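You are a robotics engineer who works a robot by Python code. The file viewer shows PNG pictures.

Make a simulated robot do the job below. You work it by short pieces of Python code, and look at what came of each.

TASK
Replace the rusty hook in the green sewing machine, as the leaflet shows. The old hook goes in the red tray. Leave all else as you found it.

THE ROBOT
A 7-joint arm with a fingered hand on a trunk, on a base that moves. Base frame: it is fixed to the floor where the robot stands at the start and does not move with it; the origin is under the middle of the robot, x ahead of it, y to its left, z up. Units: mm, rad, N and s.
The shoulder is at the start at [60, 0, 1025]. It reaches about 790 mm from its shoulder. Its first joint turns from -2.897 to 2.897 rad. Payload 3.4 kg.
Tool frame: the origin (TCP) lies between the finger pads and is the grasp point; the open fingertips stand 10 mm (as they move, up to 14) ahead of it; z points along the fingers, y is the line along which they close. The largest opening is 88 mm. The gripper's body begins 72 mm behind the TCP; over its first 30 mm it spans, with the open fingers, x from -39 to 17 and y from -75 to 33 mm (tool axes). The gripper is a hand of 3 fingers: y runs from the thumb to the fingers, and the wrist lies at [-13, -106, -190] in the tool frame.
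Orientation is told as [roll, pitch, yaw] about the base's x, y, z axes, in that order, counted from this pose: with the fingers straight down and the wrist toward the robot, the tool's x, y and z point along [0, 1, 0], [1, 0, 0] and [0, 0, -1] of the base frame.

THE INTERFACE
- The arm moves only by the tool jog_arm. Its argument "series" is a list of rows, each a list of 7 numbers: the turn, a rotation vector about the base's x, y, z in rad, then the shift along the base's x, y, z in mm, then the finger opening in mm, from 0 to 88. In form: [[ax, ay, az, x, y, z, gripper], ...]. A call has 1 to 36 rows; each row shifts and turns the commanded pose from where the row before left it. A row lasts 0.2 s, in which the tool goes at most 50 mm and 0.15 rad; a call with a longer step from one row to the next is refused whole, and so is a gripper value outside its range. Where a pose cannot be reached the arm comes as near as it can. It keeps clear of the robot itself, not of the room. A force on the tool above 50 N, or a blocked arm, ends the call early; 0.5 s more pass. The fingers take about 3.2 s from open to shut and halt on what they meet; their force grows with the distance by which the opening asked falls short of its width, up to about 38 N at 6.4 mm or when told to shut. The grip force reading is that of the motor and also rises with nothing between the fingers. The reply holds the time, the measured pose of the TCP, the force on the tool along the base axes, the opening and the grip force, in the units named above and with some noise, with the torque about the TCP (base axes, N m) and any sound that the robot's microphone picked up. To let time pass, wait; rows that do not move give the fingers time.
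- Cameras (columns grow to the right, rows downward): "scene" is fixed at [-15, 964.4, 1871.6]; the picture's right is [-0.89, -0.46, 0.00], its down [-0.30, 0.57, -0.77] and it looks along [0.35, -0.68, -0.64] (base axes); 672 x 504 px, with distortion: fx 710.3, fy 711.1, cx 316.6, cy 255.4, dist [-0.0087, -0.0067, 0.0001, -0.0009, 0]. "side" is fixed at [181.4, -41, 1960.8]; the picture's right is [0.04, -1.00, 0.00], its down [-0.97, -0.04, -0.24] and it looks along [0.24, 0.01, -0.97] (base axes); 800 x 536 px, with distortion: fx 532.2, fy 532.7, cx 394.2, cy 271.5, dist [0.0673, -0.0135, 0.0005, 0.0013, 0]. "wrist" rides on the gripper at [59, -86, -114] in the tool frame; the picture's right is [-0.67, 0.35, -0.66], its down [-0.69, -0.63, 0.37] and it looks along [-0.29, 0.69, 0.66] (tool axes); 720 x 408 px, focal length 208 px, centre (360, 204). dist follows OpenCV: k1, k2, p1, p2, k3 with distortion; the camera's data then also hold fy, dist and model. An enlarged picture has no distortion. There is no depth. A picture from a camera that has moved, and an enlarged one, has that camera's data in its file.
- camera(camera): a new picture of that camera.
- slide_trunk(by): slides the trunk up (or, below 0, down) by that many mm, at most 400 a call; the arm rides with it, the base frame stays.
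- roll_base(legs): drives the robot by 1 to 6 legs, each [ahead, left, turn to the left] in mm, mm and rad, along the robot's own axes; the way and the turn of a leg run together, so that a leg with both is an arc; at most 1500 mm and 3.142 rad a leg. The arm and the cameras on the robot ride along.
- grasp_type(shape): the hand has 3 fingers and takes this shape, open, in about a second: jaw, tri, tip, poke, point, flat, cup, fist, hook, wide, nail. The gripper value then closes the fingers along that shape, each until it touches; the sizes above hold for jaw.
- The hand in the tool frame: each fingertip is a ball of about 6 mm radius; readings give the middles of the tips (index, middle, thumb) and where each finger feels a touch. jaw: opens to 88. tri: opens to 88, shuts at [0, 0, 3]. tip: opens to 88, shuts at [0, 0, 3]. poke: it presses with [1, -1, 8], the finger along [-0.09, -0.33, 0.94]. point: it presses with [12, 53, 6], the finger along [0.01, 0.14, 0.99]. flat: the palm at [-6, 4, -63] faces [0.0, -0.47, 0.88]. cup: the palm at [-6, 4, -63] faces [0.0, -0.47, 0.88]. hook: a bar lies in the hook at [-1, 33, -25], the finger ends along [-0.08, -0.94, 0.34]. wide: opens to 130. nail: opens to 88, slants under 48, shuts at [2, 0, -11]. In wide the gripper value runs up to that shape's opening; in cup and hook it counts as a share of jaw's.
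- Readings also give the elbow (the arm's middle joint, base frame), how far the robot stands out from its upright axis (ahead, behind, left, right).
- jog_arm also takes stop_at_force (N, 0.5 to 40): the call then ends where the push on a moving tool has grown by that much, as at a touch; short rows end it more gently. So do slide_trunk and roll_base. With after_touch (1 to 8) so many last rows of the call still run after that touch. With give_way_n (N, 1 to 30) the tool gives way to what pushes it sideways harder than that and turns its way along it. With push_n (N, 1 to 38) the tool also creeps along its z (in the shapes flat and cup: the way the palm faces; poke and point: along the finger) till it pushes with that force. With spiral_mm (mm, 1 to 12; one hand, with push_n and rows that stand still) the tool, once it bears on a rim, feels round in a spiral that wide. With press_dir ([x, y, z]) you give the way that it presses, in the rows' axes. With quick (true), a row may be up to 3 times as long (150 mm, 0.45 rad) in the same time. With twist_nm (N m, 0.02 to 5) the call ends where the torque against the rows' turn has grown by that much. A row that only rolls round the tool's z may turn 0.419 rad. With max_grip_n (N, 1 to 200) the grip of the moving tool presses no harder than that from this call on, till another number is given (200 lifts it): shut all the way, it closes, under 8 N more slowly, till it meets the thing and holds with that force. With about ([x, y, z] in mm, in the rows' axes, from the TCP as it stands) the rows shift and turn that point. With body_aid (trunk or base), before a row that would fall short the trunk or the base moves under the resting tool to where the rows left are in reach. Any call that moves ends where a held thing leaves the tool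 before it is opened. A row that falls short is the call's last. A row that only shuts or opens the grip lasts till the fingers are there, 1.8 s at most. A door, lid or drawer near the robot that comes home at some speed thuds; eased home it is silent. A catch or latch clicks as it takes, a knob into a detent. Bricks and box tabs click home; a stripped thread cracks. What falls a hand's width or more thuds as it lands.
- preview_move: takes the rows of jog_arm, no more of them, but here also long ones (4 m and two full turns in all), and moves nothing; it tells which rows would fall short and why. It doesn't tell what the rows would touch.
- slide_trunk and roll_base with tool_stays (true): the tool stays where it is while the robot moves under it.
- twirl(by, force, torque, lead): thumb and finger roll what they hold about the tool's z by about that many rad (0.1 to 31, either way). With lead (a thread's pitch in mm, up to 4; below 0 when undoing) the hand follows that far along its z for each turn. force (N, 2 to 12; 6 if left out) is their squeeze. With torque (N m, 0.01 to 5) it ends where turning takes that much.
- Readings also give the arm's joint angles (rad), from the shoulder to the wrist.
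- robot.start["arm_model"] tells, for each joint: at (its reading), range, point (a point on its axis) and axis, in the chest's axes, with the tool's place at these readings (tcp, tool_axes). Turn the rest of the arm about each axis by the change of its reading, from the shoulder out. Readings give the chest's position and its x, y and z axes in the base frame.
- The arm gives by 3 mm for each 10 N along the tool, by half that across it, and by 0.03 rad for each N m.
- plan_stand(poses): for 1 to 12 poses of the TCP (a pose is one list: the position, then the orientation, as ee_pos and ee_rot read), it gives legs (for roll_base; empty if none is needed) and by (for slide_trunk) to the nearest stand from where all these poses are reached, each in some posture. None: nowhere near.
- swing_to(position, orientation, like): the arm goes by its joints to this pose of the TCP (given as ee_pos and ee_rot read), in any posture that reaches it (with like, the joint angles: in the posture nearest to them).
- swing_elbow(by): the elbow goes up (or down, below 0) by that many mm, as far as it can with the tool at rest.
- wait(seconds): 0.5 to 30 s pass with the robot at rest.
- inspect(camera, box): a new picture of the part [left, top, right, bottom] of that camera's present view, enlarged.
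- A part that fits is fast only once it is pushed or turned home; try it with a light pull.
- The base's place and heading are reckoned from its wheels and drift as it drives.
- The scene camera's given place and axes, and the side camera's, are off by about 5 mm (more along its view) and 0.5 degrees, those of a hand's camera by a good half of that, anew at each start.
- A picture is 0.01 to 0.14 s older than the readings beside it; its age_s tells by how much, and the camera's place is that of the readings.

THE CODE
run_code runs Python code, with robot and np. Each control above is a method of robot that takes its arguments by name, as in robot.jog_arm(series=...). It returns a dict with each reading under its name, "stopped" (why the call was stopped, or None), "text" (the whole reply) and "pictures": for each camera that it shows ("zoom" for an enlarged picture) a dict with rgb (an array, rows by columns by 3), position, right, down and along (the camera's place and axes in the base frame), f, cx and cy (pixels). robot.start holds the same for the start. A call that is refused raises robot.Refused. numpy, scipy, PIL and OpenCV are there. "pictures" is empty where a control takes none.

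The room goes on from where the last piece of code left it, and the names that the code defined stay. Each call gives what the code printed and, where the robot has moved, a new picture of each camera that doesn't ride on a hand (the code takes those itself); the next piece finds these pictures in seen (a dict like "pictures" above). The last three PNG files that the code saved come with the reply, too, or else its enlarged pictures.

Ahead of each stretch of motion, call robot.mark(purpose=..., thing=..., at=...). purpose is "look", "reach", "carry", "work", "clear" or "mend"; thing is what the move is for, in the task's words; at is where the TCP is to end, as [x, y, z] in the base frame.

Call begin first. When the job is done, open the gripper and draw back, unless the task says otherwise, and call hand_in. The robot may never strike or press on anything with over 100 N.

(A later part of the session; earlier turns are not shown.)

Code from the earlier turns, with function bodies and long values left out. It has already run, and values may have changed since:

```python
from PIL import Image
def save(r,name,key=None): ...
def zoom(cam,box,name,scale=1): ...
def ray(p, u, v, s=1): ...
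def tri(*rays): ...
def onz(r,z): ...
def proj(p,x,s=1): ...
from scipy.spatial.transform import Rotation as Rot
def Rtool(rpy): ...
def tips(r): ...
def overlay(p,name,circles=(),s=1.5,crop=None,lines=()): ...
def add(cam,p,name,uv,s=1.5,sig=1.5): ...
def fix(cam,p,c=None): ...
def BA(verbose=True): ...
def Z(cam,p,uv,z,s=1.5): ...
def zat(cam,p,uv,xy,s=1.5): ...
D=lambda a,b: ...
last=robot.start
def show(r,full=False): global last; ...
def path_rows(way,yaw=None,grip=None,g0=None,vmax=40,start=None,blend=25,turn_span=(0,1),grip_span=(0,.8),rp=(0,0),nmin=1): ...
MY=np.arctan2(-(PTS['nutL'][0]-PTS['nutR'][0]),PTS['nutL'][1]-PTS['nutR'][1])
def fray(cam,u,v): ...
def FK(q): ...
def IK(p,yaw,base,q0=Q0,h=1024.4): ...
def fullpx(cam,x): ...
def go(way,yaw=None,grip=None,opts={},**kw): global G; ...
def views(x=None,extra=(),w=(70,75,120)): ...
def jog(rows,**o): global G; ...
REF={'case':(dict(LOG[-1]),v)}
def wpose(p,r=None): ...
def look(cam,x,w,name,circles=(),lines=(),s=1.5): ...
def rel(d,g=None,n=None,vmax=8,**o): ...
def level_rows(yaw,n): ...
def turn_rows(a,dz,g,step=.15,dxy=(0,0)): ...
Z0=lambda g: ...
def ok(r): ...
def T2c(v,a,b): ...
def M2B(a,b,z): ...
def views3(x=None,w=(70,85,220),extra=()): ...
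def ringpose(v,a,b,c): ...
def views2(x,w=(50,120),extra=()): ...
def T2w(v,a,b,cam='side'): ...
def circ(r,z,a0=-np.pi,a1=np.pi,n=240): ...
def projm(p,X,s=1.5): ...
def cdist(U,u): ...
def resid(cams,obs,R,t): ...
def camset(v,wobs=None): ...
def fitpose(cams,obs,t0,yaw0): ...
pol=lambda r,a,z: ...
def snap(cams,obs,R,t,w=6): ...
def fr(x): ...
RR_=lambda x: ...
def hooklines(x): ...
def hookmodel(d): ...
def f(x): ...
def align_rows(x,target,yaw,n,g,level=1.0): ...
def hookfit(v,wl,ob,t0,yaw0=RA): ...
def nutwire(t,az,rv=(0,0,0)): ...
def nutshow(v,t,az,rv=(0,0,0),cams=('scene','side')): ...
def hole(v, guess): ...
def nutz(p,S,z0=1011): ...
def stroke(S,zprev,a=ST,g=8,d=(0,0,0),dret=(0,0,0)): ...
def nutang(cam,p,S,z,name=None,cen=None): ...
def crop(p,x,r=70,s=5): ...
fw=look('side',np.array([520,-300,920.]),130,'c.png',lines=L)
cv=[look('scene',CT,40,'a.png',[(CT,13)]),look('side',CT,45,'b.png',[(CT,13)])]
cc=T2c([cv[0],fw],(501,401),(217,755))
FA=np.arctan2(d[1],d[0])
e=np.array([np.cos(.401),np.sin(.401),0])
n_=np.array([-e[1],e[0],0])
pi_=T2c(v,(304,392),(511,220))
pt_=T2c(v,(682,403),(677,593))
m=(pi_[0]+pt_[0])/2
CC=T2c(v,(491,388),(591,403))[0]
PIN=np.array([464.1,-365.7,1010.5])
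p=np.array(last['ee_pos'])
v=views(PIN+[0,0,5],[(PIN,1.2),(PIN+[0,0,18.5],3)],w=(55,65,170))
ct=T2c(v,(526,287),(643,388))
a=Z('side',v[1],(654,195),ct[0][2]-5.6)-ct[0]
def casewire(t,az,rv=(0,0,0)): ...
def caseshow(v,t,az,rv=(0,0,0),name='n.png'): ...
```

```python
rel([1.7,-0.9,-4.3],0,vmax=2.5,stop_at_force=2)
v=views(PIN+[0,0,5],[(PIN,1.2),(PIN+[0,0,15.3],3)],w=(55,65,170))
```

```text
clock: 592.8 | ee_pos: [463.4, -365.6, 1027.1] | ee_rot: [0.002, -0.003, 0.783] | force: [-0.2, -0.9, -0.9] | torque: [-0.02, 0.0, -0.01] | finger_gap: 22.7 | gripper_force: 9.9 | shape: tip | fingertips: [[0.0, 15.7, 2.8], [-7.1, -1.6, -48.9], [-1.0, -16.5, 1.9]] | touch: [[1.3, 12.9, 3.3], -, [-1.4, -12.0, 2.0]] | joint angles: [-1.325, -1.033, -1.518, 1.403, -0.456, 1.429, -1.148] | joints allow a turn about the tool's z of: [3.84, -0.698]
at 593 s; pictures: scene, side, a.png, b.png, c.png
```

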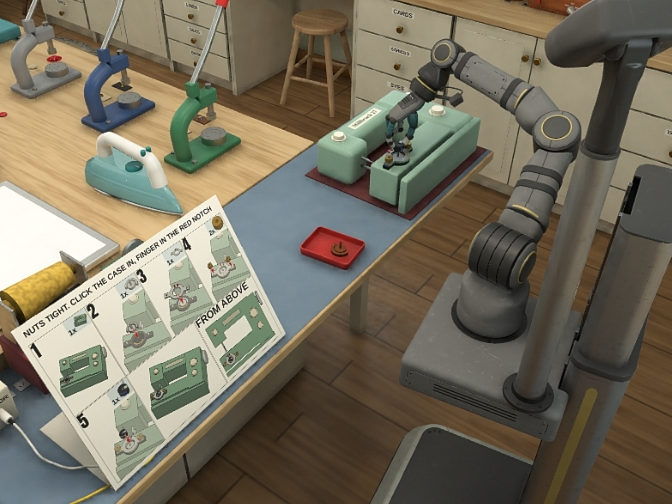

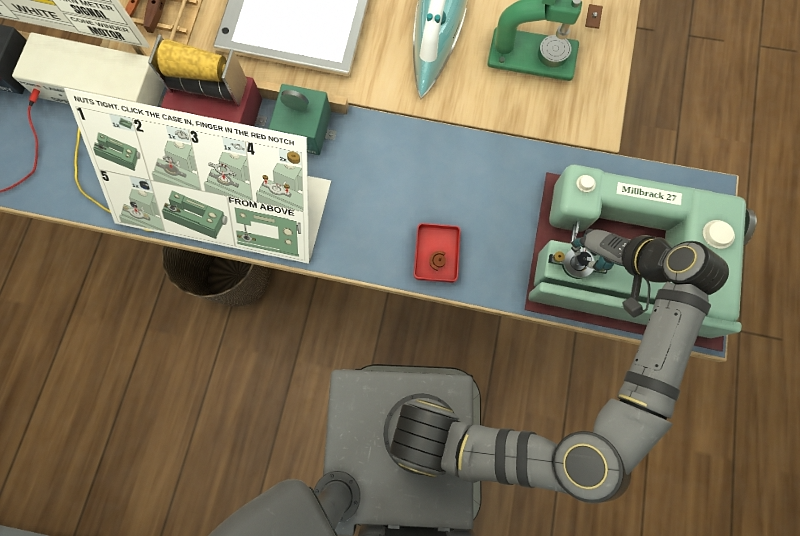

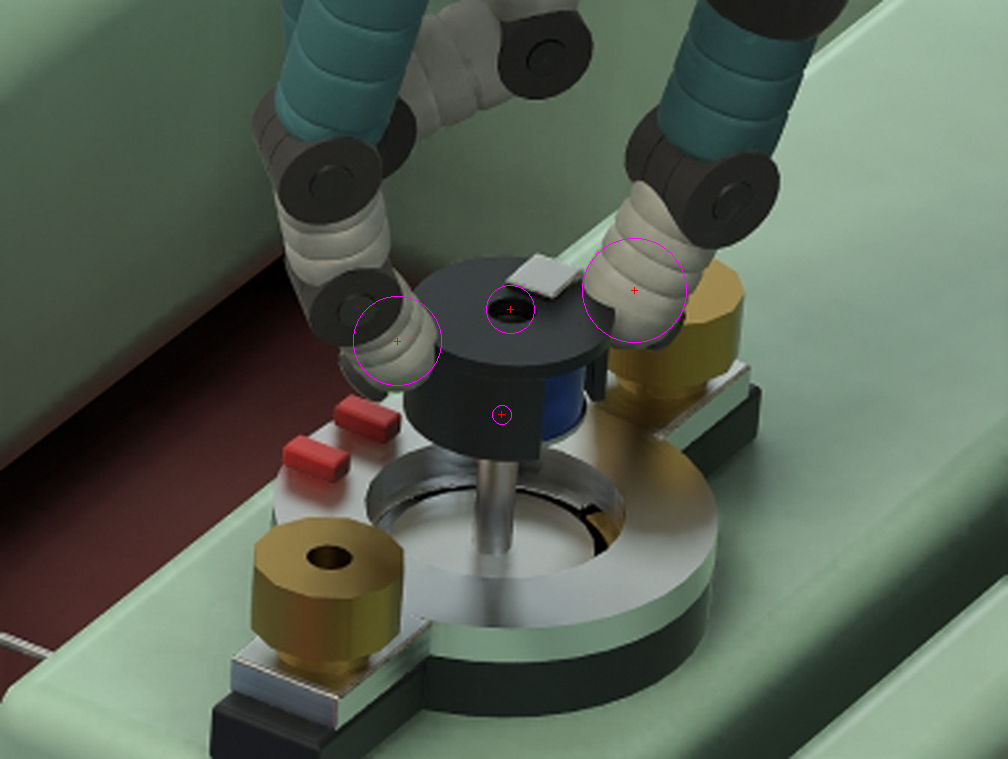

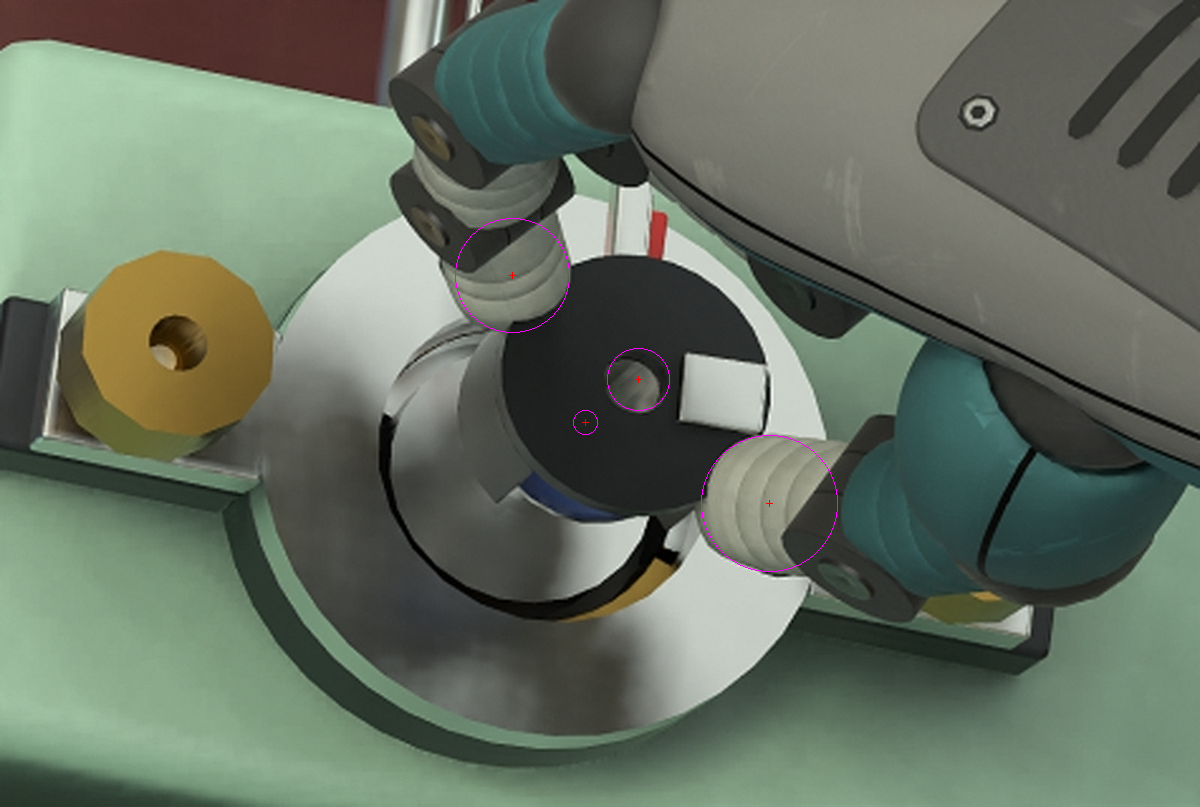

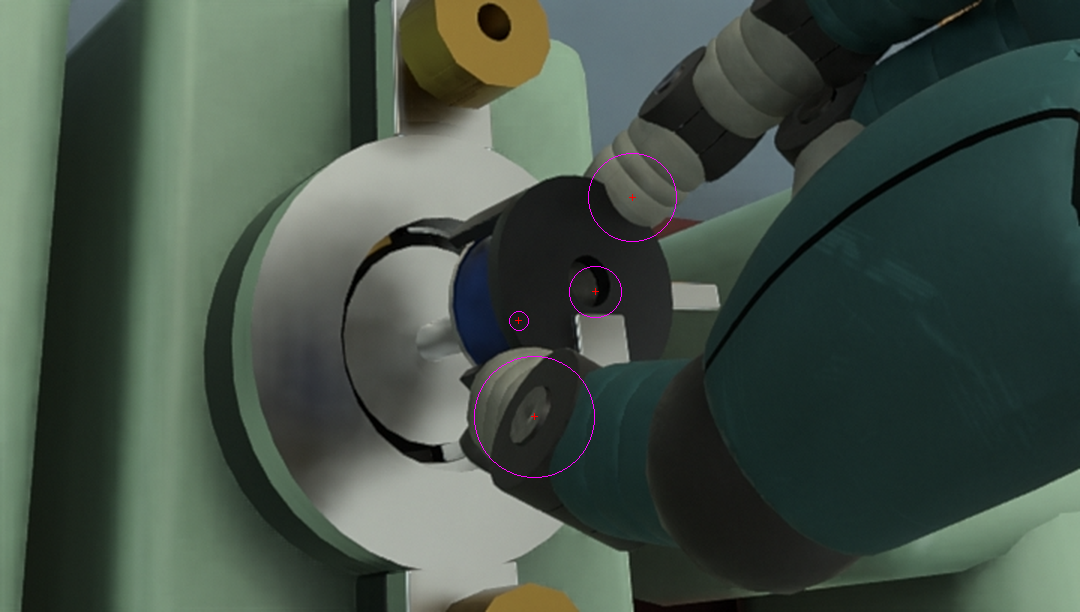

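```python
ct=T2c(v,(511,310),(636,381));print(ct,PIN-ct[0])
a=Z('side',v[1],(634,190),ct[0][2]-5.6)-ct[0];fa=np.arctan2(a[1],a[0]);print('finger az',fa)
a=Z('side',v[1],(768,365),ct[0][2]+1)-Z('side',v[1],(685,354),ct[0][2]+1);la=np.arctan2(a[1],a[0])+np.pi/2;print('latch az',la)
dy=MY-(fa+la)/2
rows=[[0,0,dy/8,0.02,-0.04,dz,0] for dz in (-1,-1.5,-2,-2.2,-2.4,-2.4,-2,-1.2)]
jog(rows+[Z0(0)],stop_at_force=2.5)
v=views(PIN+[0,0,-2],[(PIN,1.2)],w=(55,65,170))
```

```text
(array([ 463.917, -365.44 , 1025.886]), [0.0014944424120168678, 0.0014944424121702477]) [  0.183  -0.26  -15.386]
finger az -0.12402232479489878
latch az -0.09658052381526616
clock: 594.9 | ee_pos: [465.1, -365.5, 1011.2] | ee_rot: [0.003, -0.003, 0.723] | force: [0.0, -0.3, -0.6] | torque: [-0.02, -0.05, 0.0] | finger_gap: 22.3 | gripper_force: 10.2 | shape: tip | fingertips: [[1.1, 15.9, 3.4], [-7.1, -1.6, -48.9], [0.4, -15.5, 2.0]] | touch: [[1.9, 12.2, 4.1], -, [0.0, -11.7, 2.5]] | joint angles: [-1.29, -1.038, -1.532, 1.471, -0.468, 1.349, -1.114] | joints allow a turn about the tool's z of: [3.84, -0.873]
at 595 s; pictures: scene, side, a.png, b.png, c.png
```

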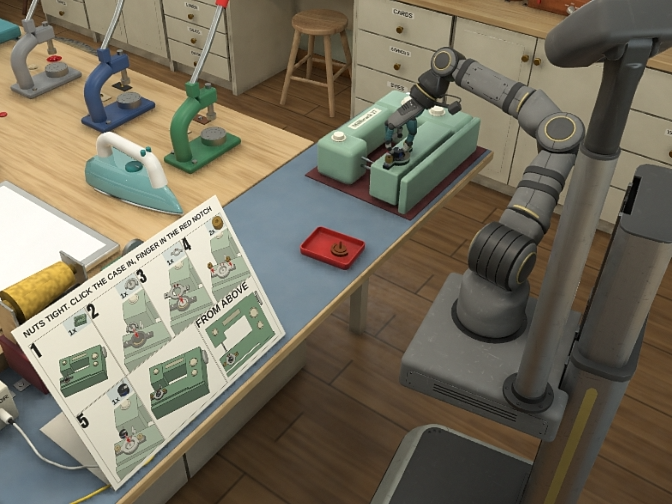

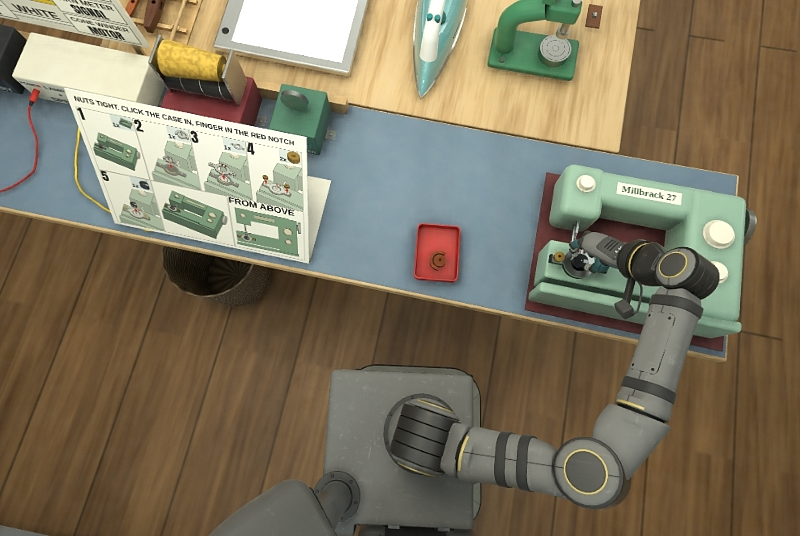

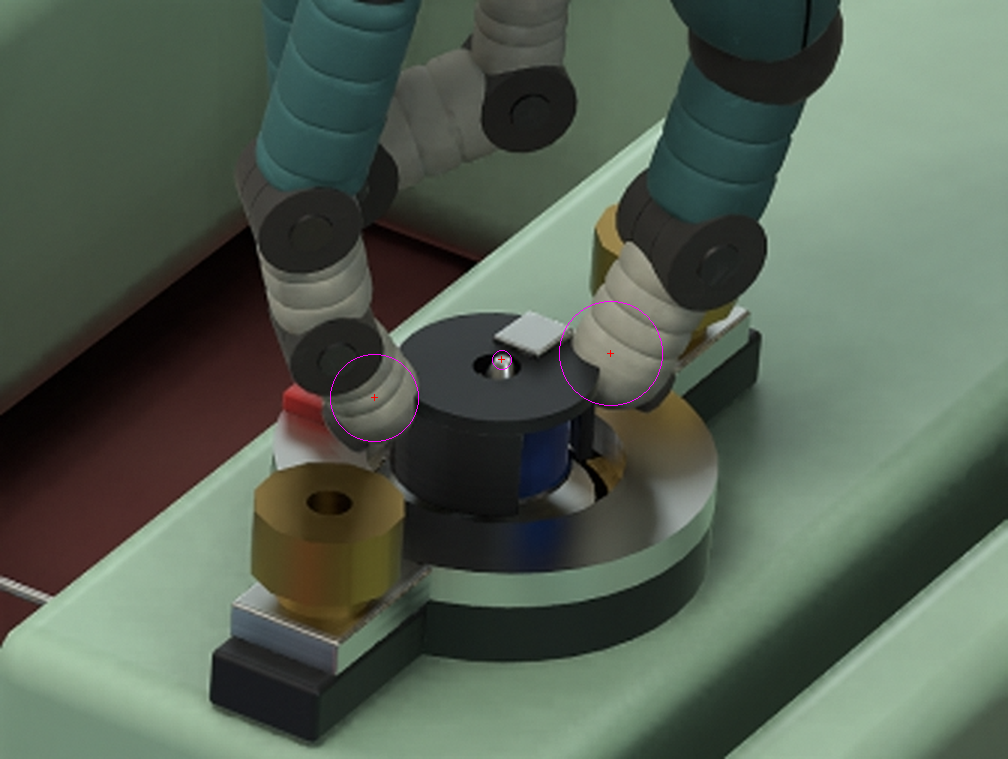

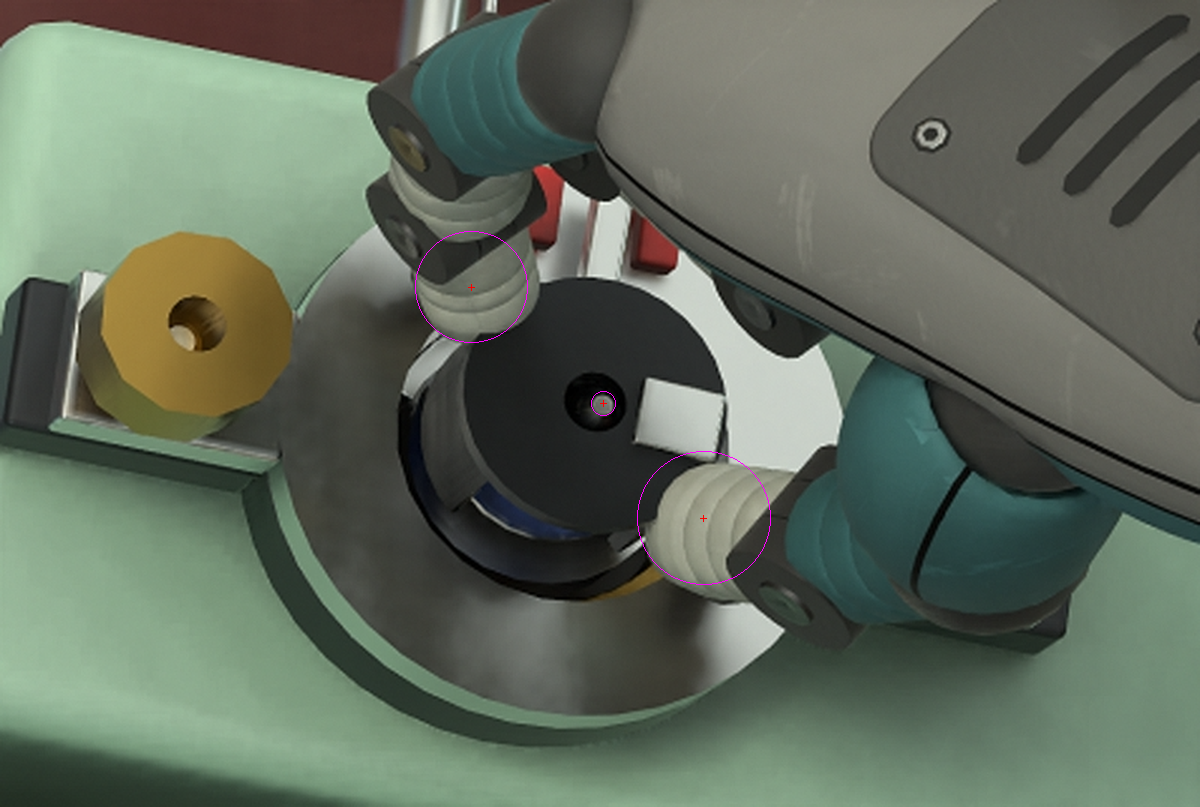

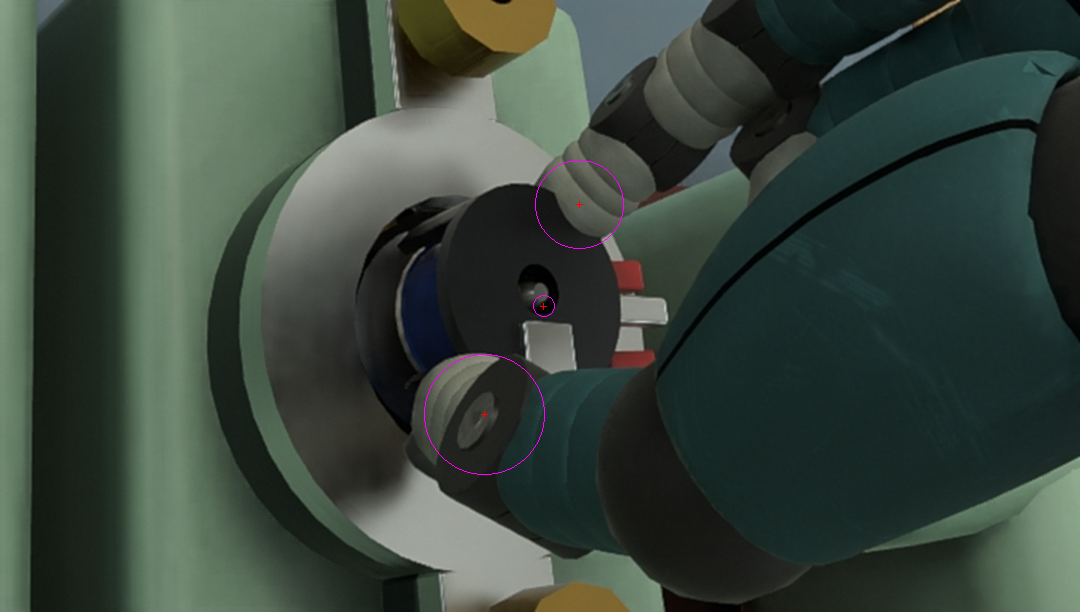

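```python
ct=T2c(v,(497,366),(595,402));print(ct)
robot.mark(purpose='work',thing='bobbin case',at=[464.5,-365.7,1006.5])
rows=[[0,0,0,-0.1,-0.12,-1.0,0]]*3+[[0,0,0,0,0,-0.7,0]]*4
jog(rows+[Z0(0)],stop_at_force=8,max_grip_n=14)
v=views(PIN+[0,0,-2],[(PIN,1.2),(PIN+[0,0,-4.3],3.1)],w=(55,65,170))
```

```text
(array([ 464.419, -365.091, 1009.84 ]), [0.00014012022291854084, 0.00014012022282318255])
clock: 596.7 | ee_pos: [464.2, -366.5, 1006.8] | ee_rot: [0.001, -0.002, 0.723] | force: [-0.6, -1.1, 6.0] | torque: [-0.04, 0.05, 0.0] | finger_gap: 22.3 | gripper_force: 14.3 | shape: tip | fingertips: [[0.5, 16.1, 3.5], [-6.4, -1.9, -50.2], [0.4, -15.5, 2.0]] | touch: [[0.8, 13.2, 3.1], -, [0.9, -13.9, 3.9]] | joint angles: [-1.286, -1.042, -1.538, 1.48, -0.471, 1.339, -1.117] | joints allow a turn about the tool's z of: [4.014, -0.873] | heard: snap
at 597 s; pictures: scene, side, a.png, b.png, c.png
```

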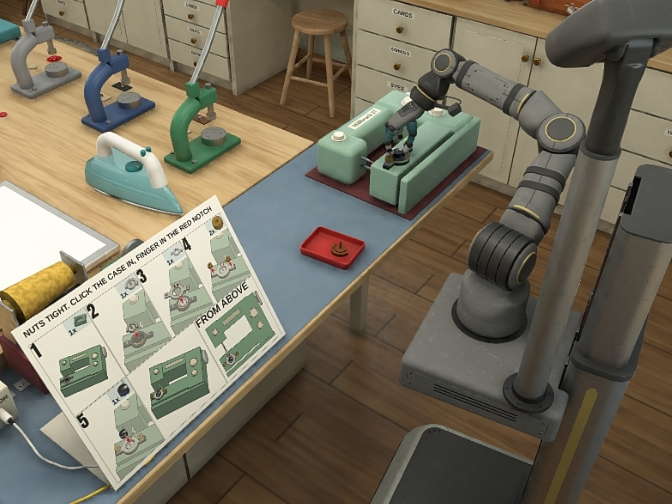

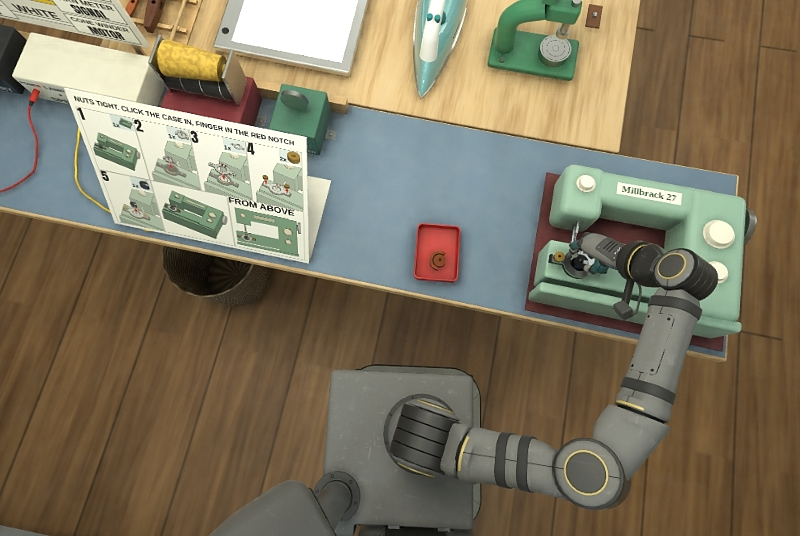

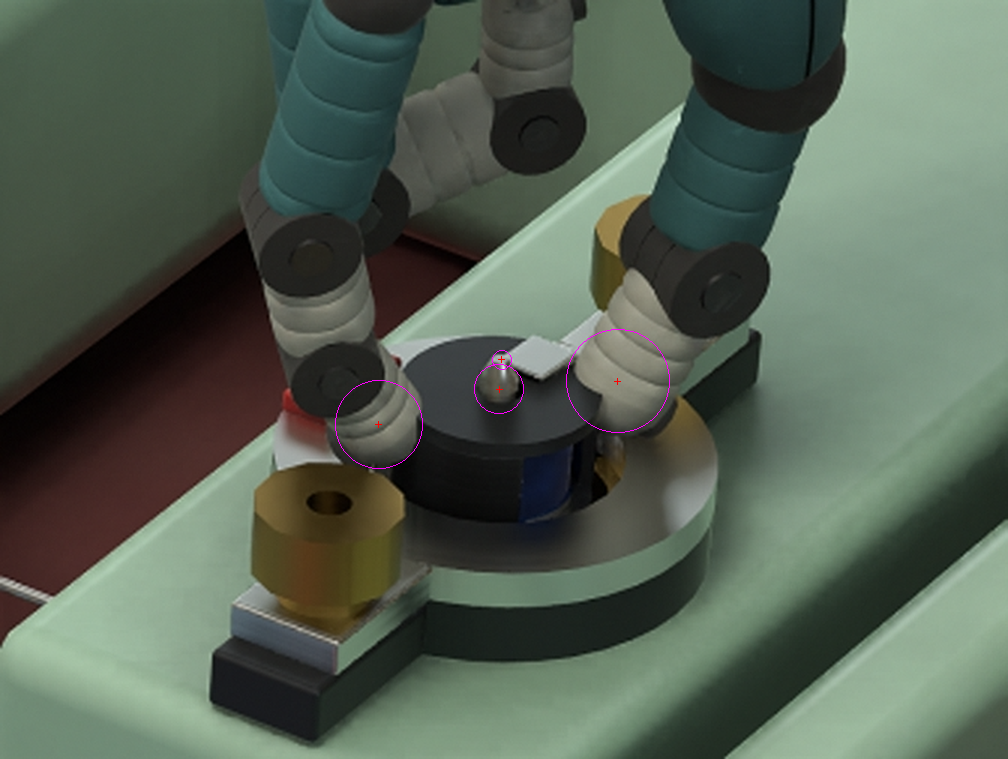

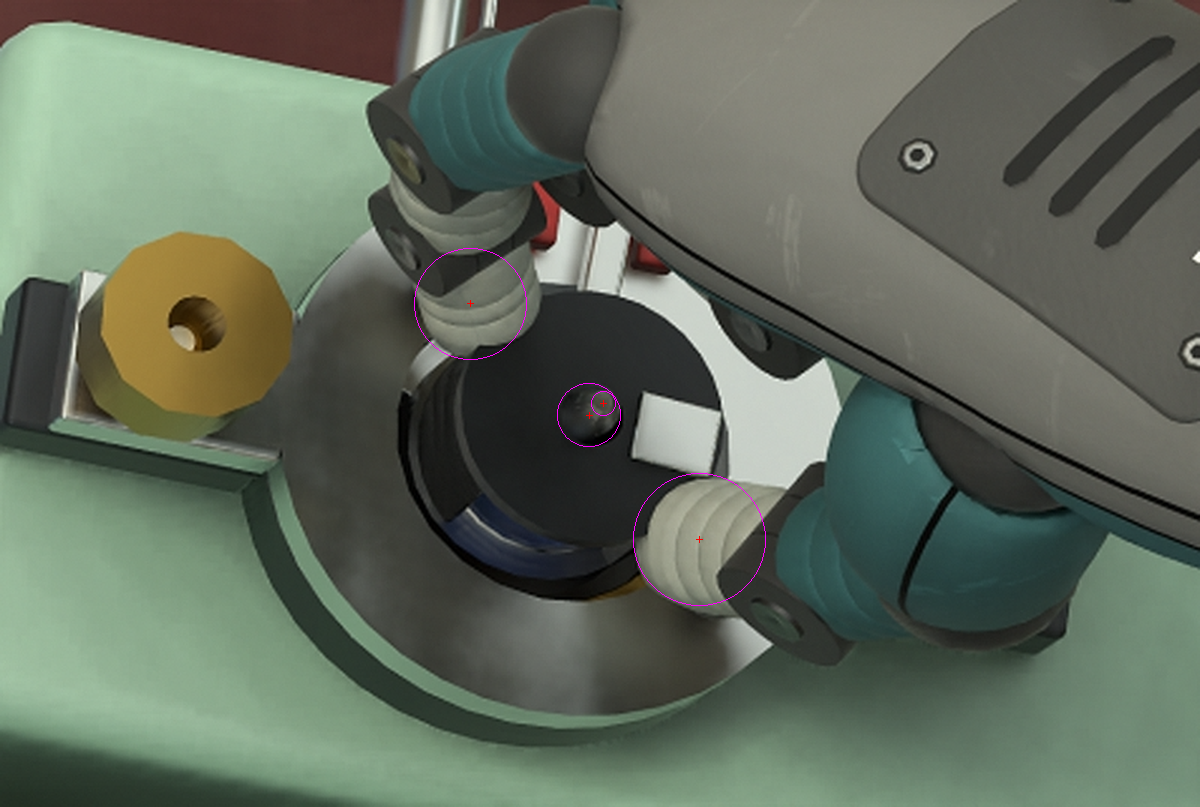

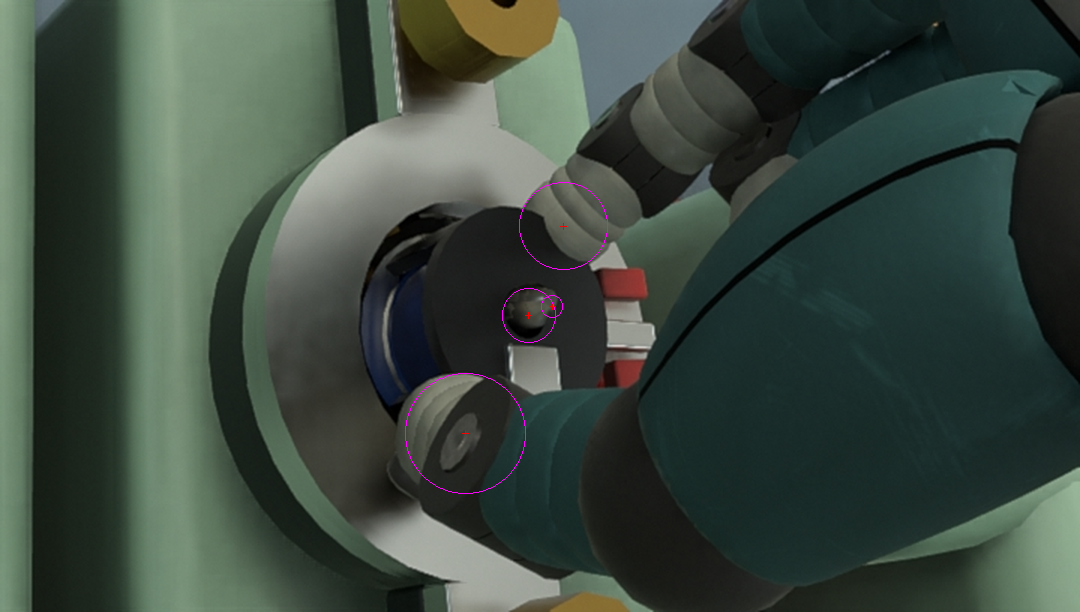

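```python
robot.mark(purpose='work',thing='bobbin case (light pull)',at=[464.3,-366,1008])
jog([[0,0,0,0,0,0.7,0]]*4+[Z0(0)]*3,stop_at_force=8.5)
v=views(PIN+[0,0,-2],[(PIN,1.2),(PIN+[0,0,-4.3],3.1)],w=(55,65,170))
```

```text
clock: 598.8 | ee_pos: [464.9, -365.9, 1007.3] | ee_rot: [0.003, -0.003, 0.723] | force: [0.4, -1.2, -1.3] | mean force: [0.2, -1.58, -0.82] | torque: [0.01, 0.04, -0.08] | finger_gap: 21.3 | gripper_force: 14.0 | shape: tip | fingertips: [[0.5, 16.1, 3.5], [-6.4, -1.9, -50.2], [0.1, -17.6, 1.8]] | touch: [[1.7, 12.9, 2.2], -, [-0.6, -13.3, 2.2]] | joint angles: [-1.285, -1.042, -1.536, 1.484, -0.469, 1.339, -1.114] | joints allow a turn about the tool's z of: [3.84, -0.873]
at 599 s; pictures: scene, side, a.png, b.png, c.png
```

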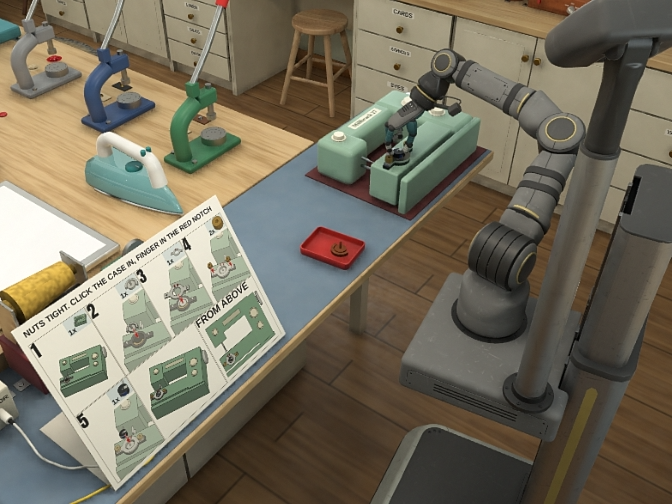

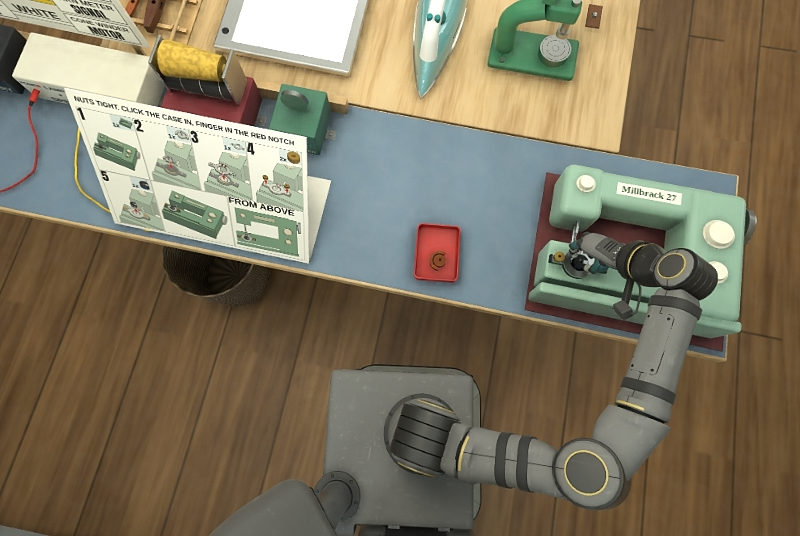

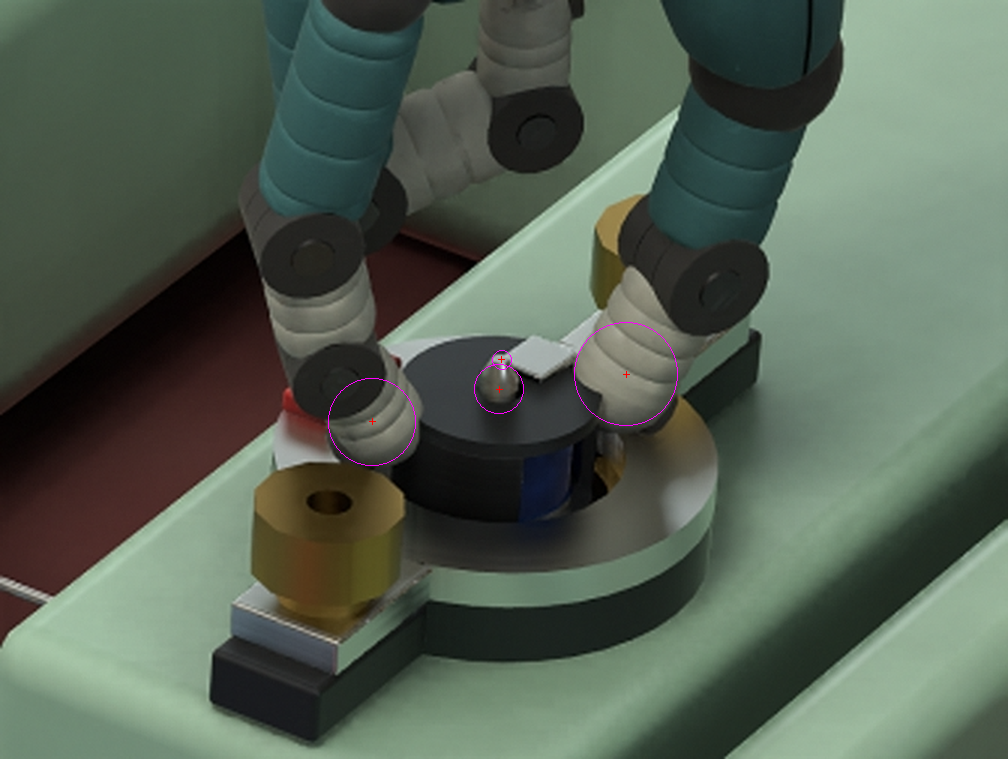

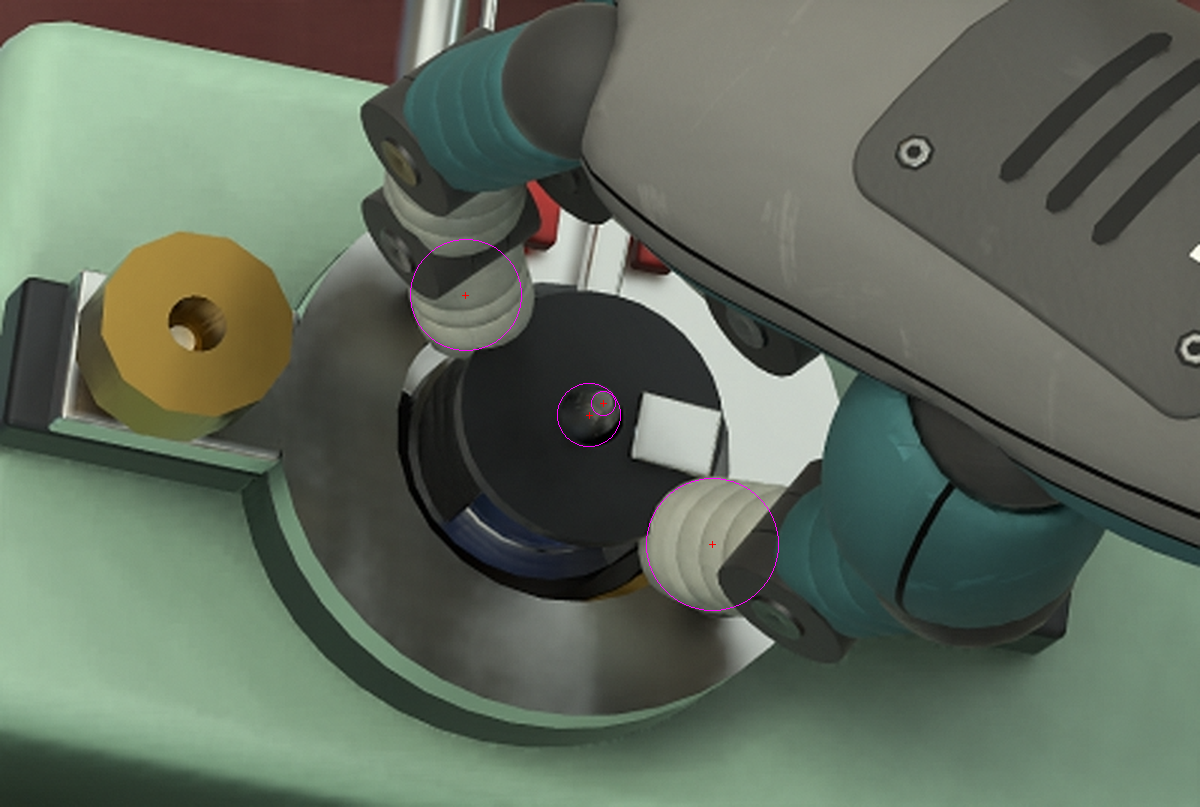

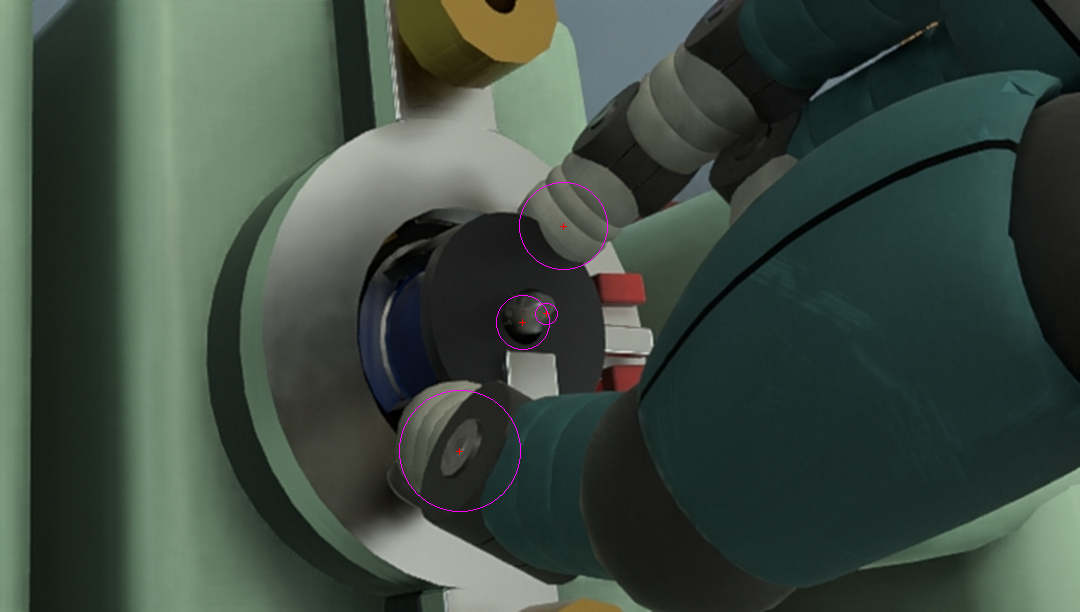

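```python
jog([[0,0,0,0,0,0.35,0]]*2+[Z0(0)]*3,stop_at_force=2.5)
v=views(PIN+[0,0,-2],[(PIN,1.2),(PIN+[0,0,-4.3],3.1)],w=(55,65,170))
```

```text
clock: 599.9 | ee_pos: [464.5, -366.2, 1009.3] | ee_rot: [0.001, -0.004, 0.726] | force: [-0.3, -0.8, -0.6] | mean force: [-0.56, -0.13, 0.17] | torque: [0.03, 0.02, 0.04] | finger_gap: 20.6 | gripper_force: 11.8 | shape: tip | fingertips: [[0.3, 16.6, 3.1], [-6.4, -1.9, -50.2], [-1.4, -16.0, 2.3]] | touch: [[0.6, 12.7, 2.6], -, [-0.9, -12.1, 2.3]] | joint angles: [-1.29, -1.04, -1.536, 1.475, -0.469, 1.344, -1.115] | joints allow a turn about the tool's z of: [3.84, -0.873] | heard: pop
at 600 s; pictures: scene, side, a.png, b.png, c.png
```

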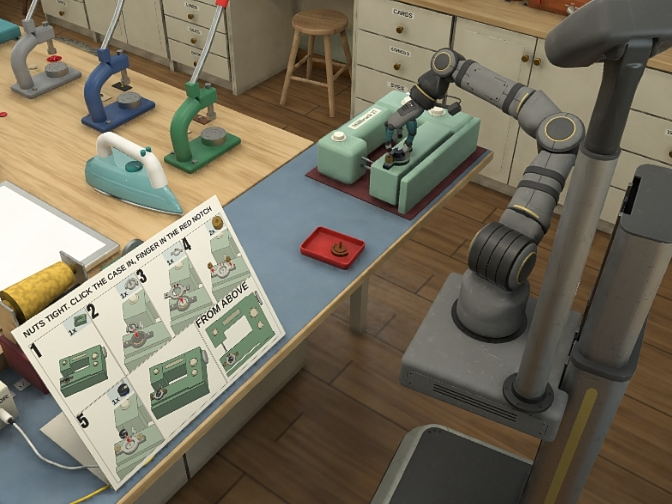

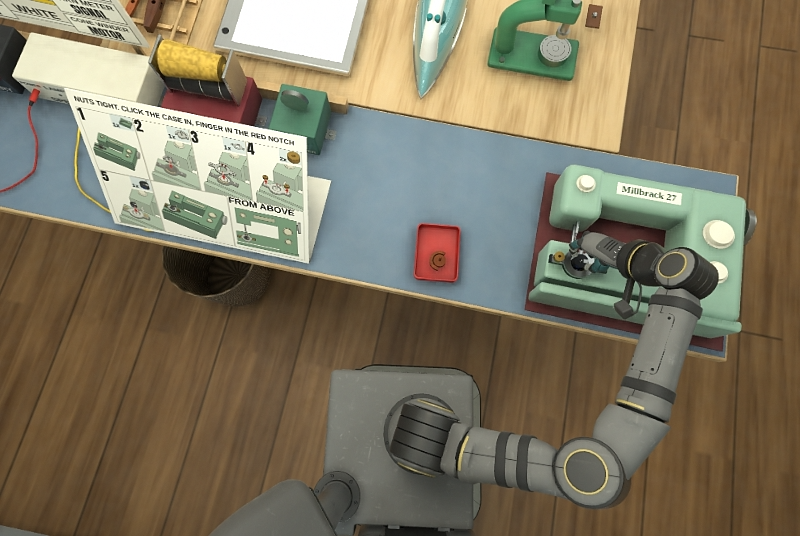

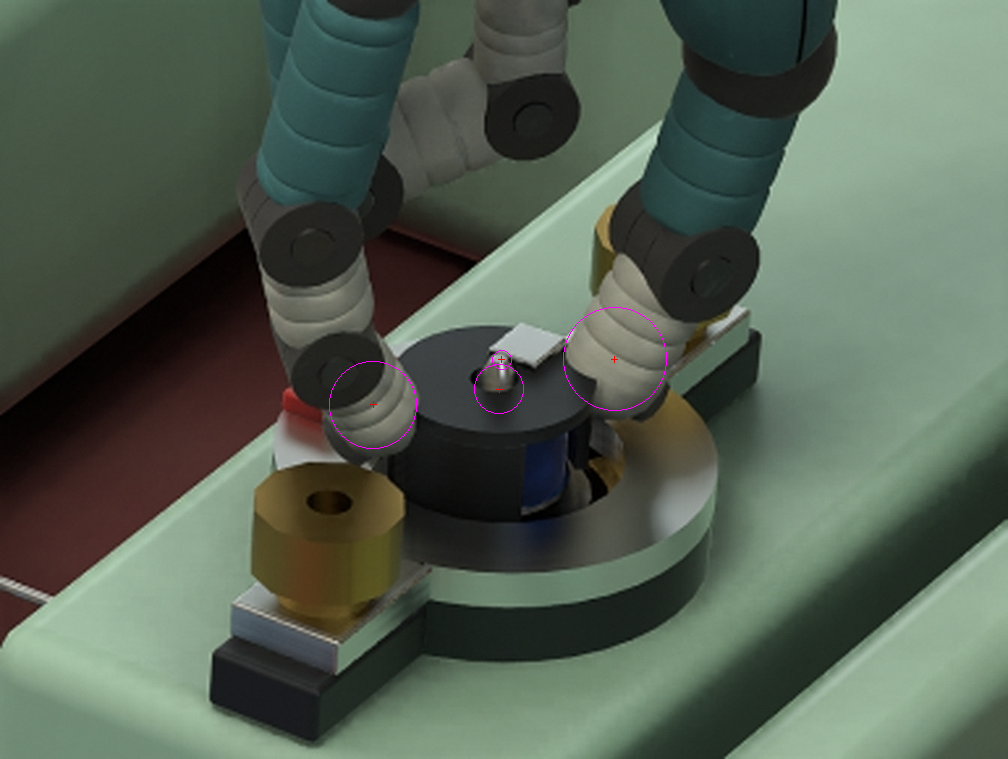

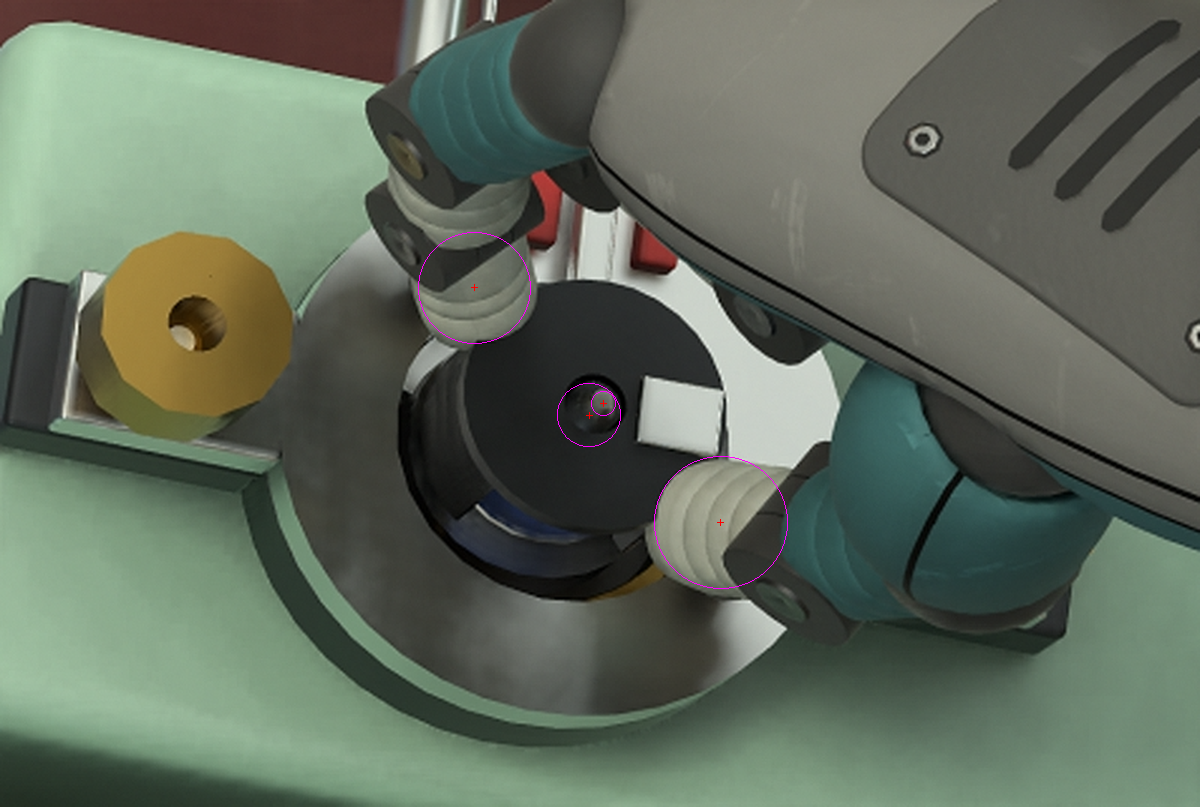

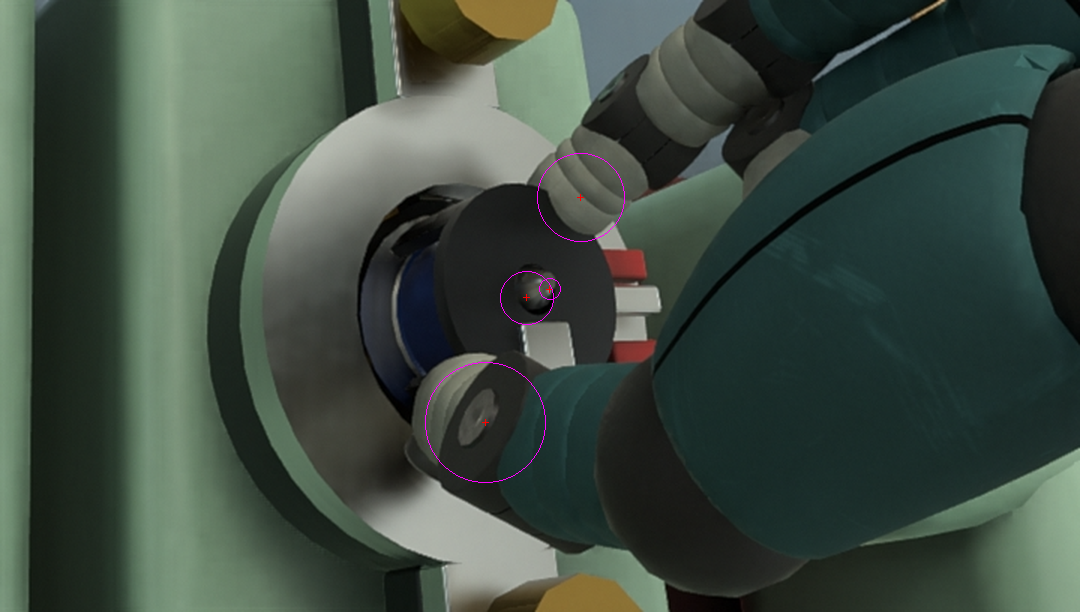

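```python
robot.mark(purpose='work',thing='bobbin case (press home again)',at=[464.3,-366,1006.7])
jog([[0,0,-0.012,-0.1,0,dz,0] for dz in (1.5,2.5,2.5,1.5)],stop_at_force=4)
rows=[[0,0,0,0,0,dz,0] for dz in (-1.5,-2.5,-2.5,-1.5,-1.0,-0.9,-0.8,-0.7)]
jog(rows+[Z0(0)],stop_at_force=8)
v=views(PIN+[0,0,-2],[(PIN,1.2),(PIN+[0,0,-4.3],3.1)],w=(55,65,170))
```

```text
clock: 601.2 | ee_pos: [464.0, -366.4, 1016.3] | ee_rot: [0.002, -0.001, 0.678] | force: [1.1, 0.1, 0.2] | torque: [-0.03, 0.0, 0.01] | finger_gap: 20.3 | gripper_force: 11.8 | shape: tip | fingertips: [[0.3, 16.6, 3.1], [-6.4, -1.9, -50.2], [-1.4, -16.0, 2.3]] | touch: [[0.8, 12.8, 2.9], -, [-0.7, -11.8, 2.1]] | joint angles: [-1.267, -1.016, -1.525, 1.489, -0.461, 1.326, -1.073] | joints allow a turn about the tool's z of: [3.84, -0.873]
clock: 603.3 | ee_pos: [463.7, -366.0, 1006.8] | ee_rot: [0.004, 0.004, 0.676] | force: [0.8, -0.6, 4.8] | torque: [-0.01, 0.03, 0.01] | finger_gap: 22.1 | gripper_force: 13.7 | shape: tip | fingertips: [[0.0, 16.6, 2.9], [-6.4, -1.9, -50.2], [-0.4, -16.5, 2.0]] | touch: [[-0.6, 13.2, 2.7], -, [0.5, -14.2, 3.3]] | joint angles: [-1.265, -1.025, -1.538, 1.508, -0.469, 1.304, -1.075] | joints allow a turn about the tool's z of: [3.84, -1.047] | heard: snap
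at 603 s; pictures: scene, side, a.png, b.png, c.png
```

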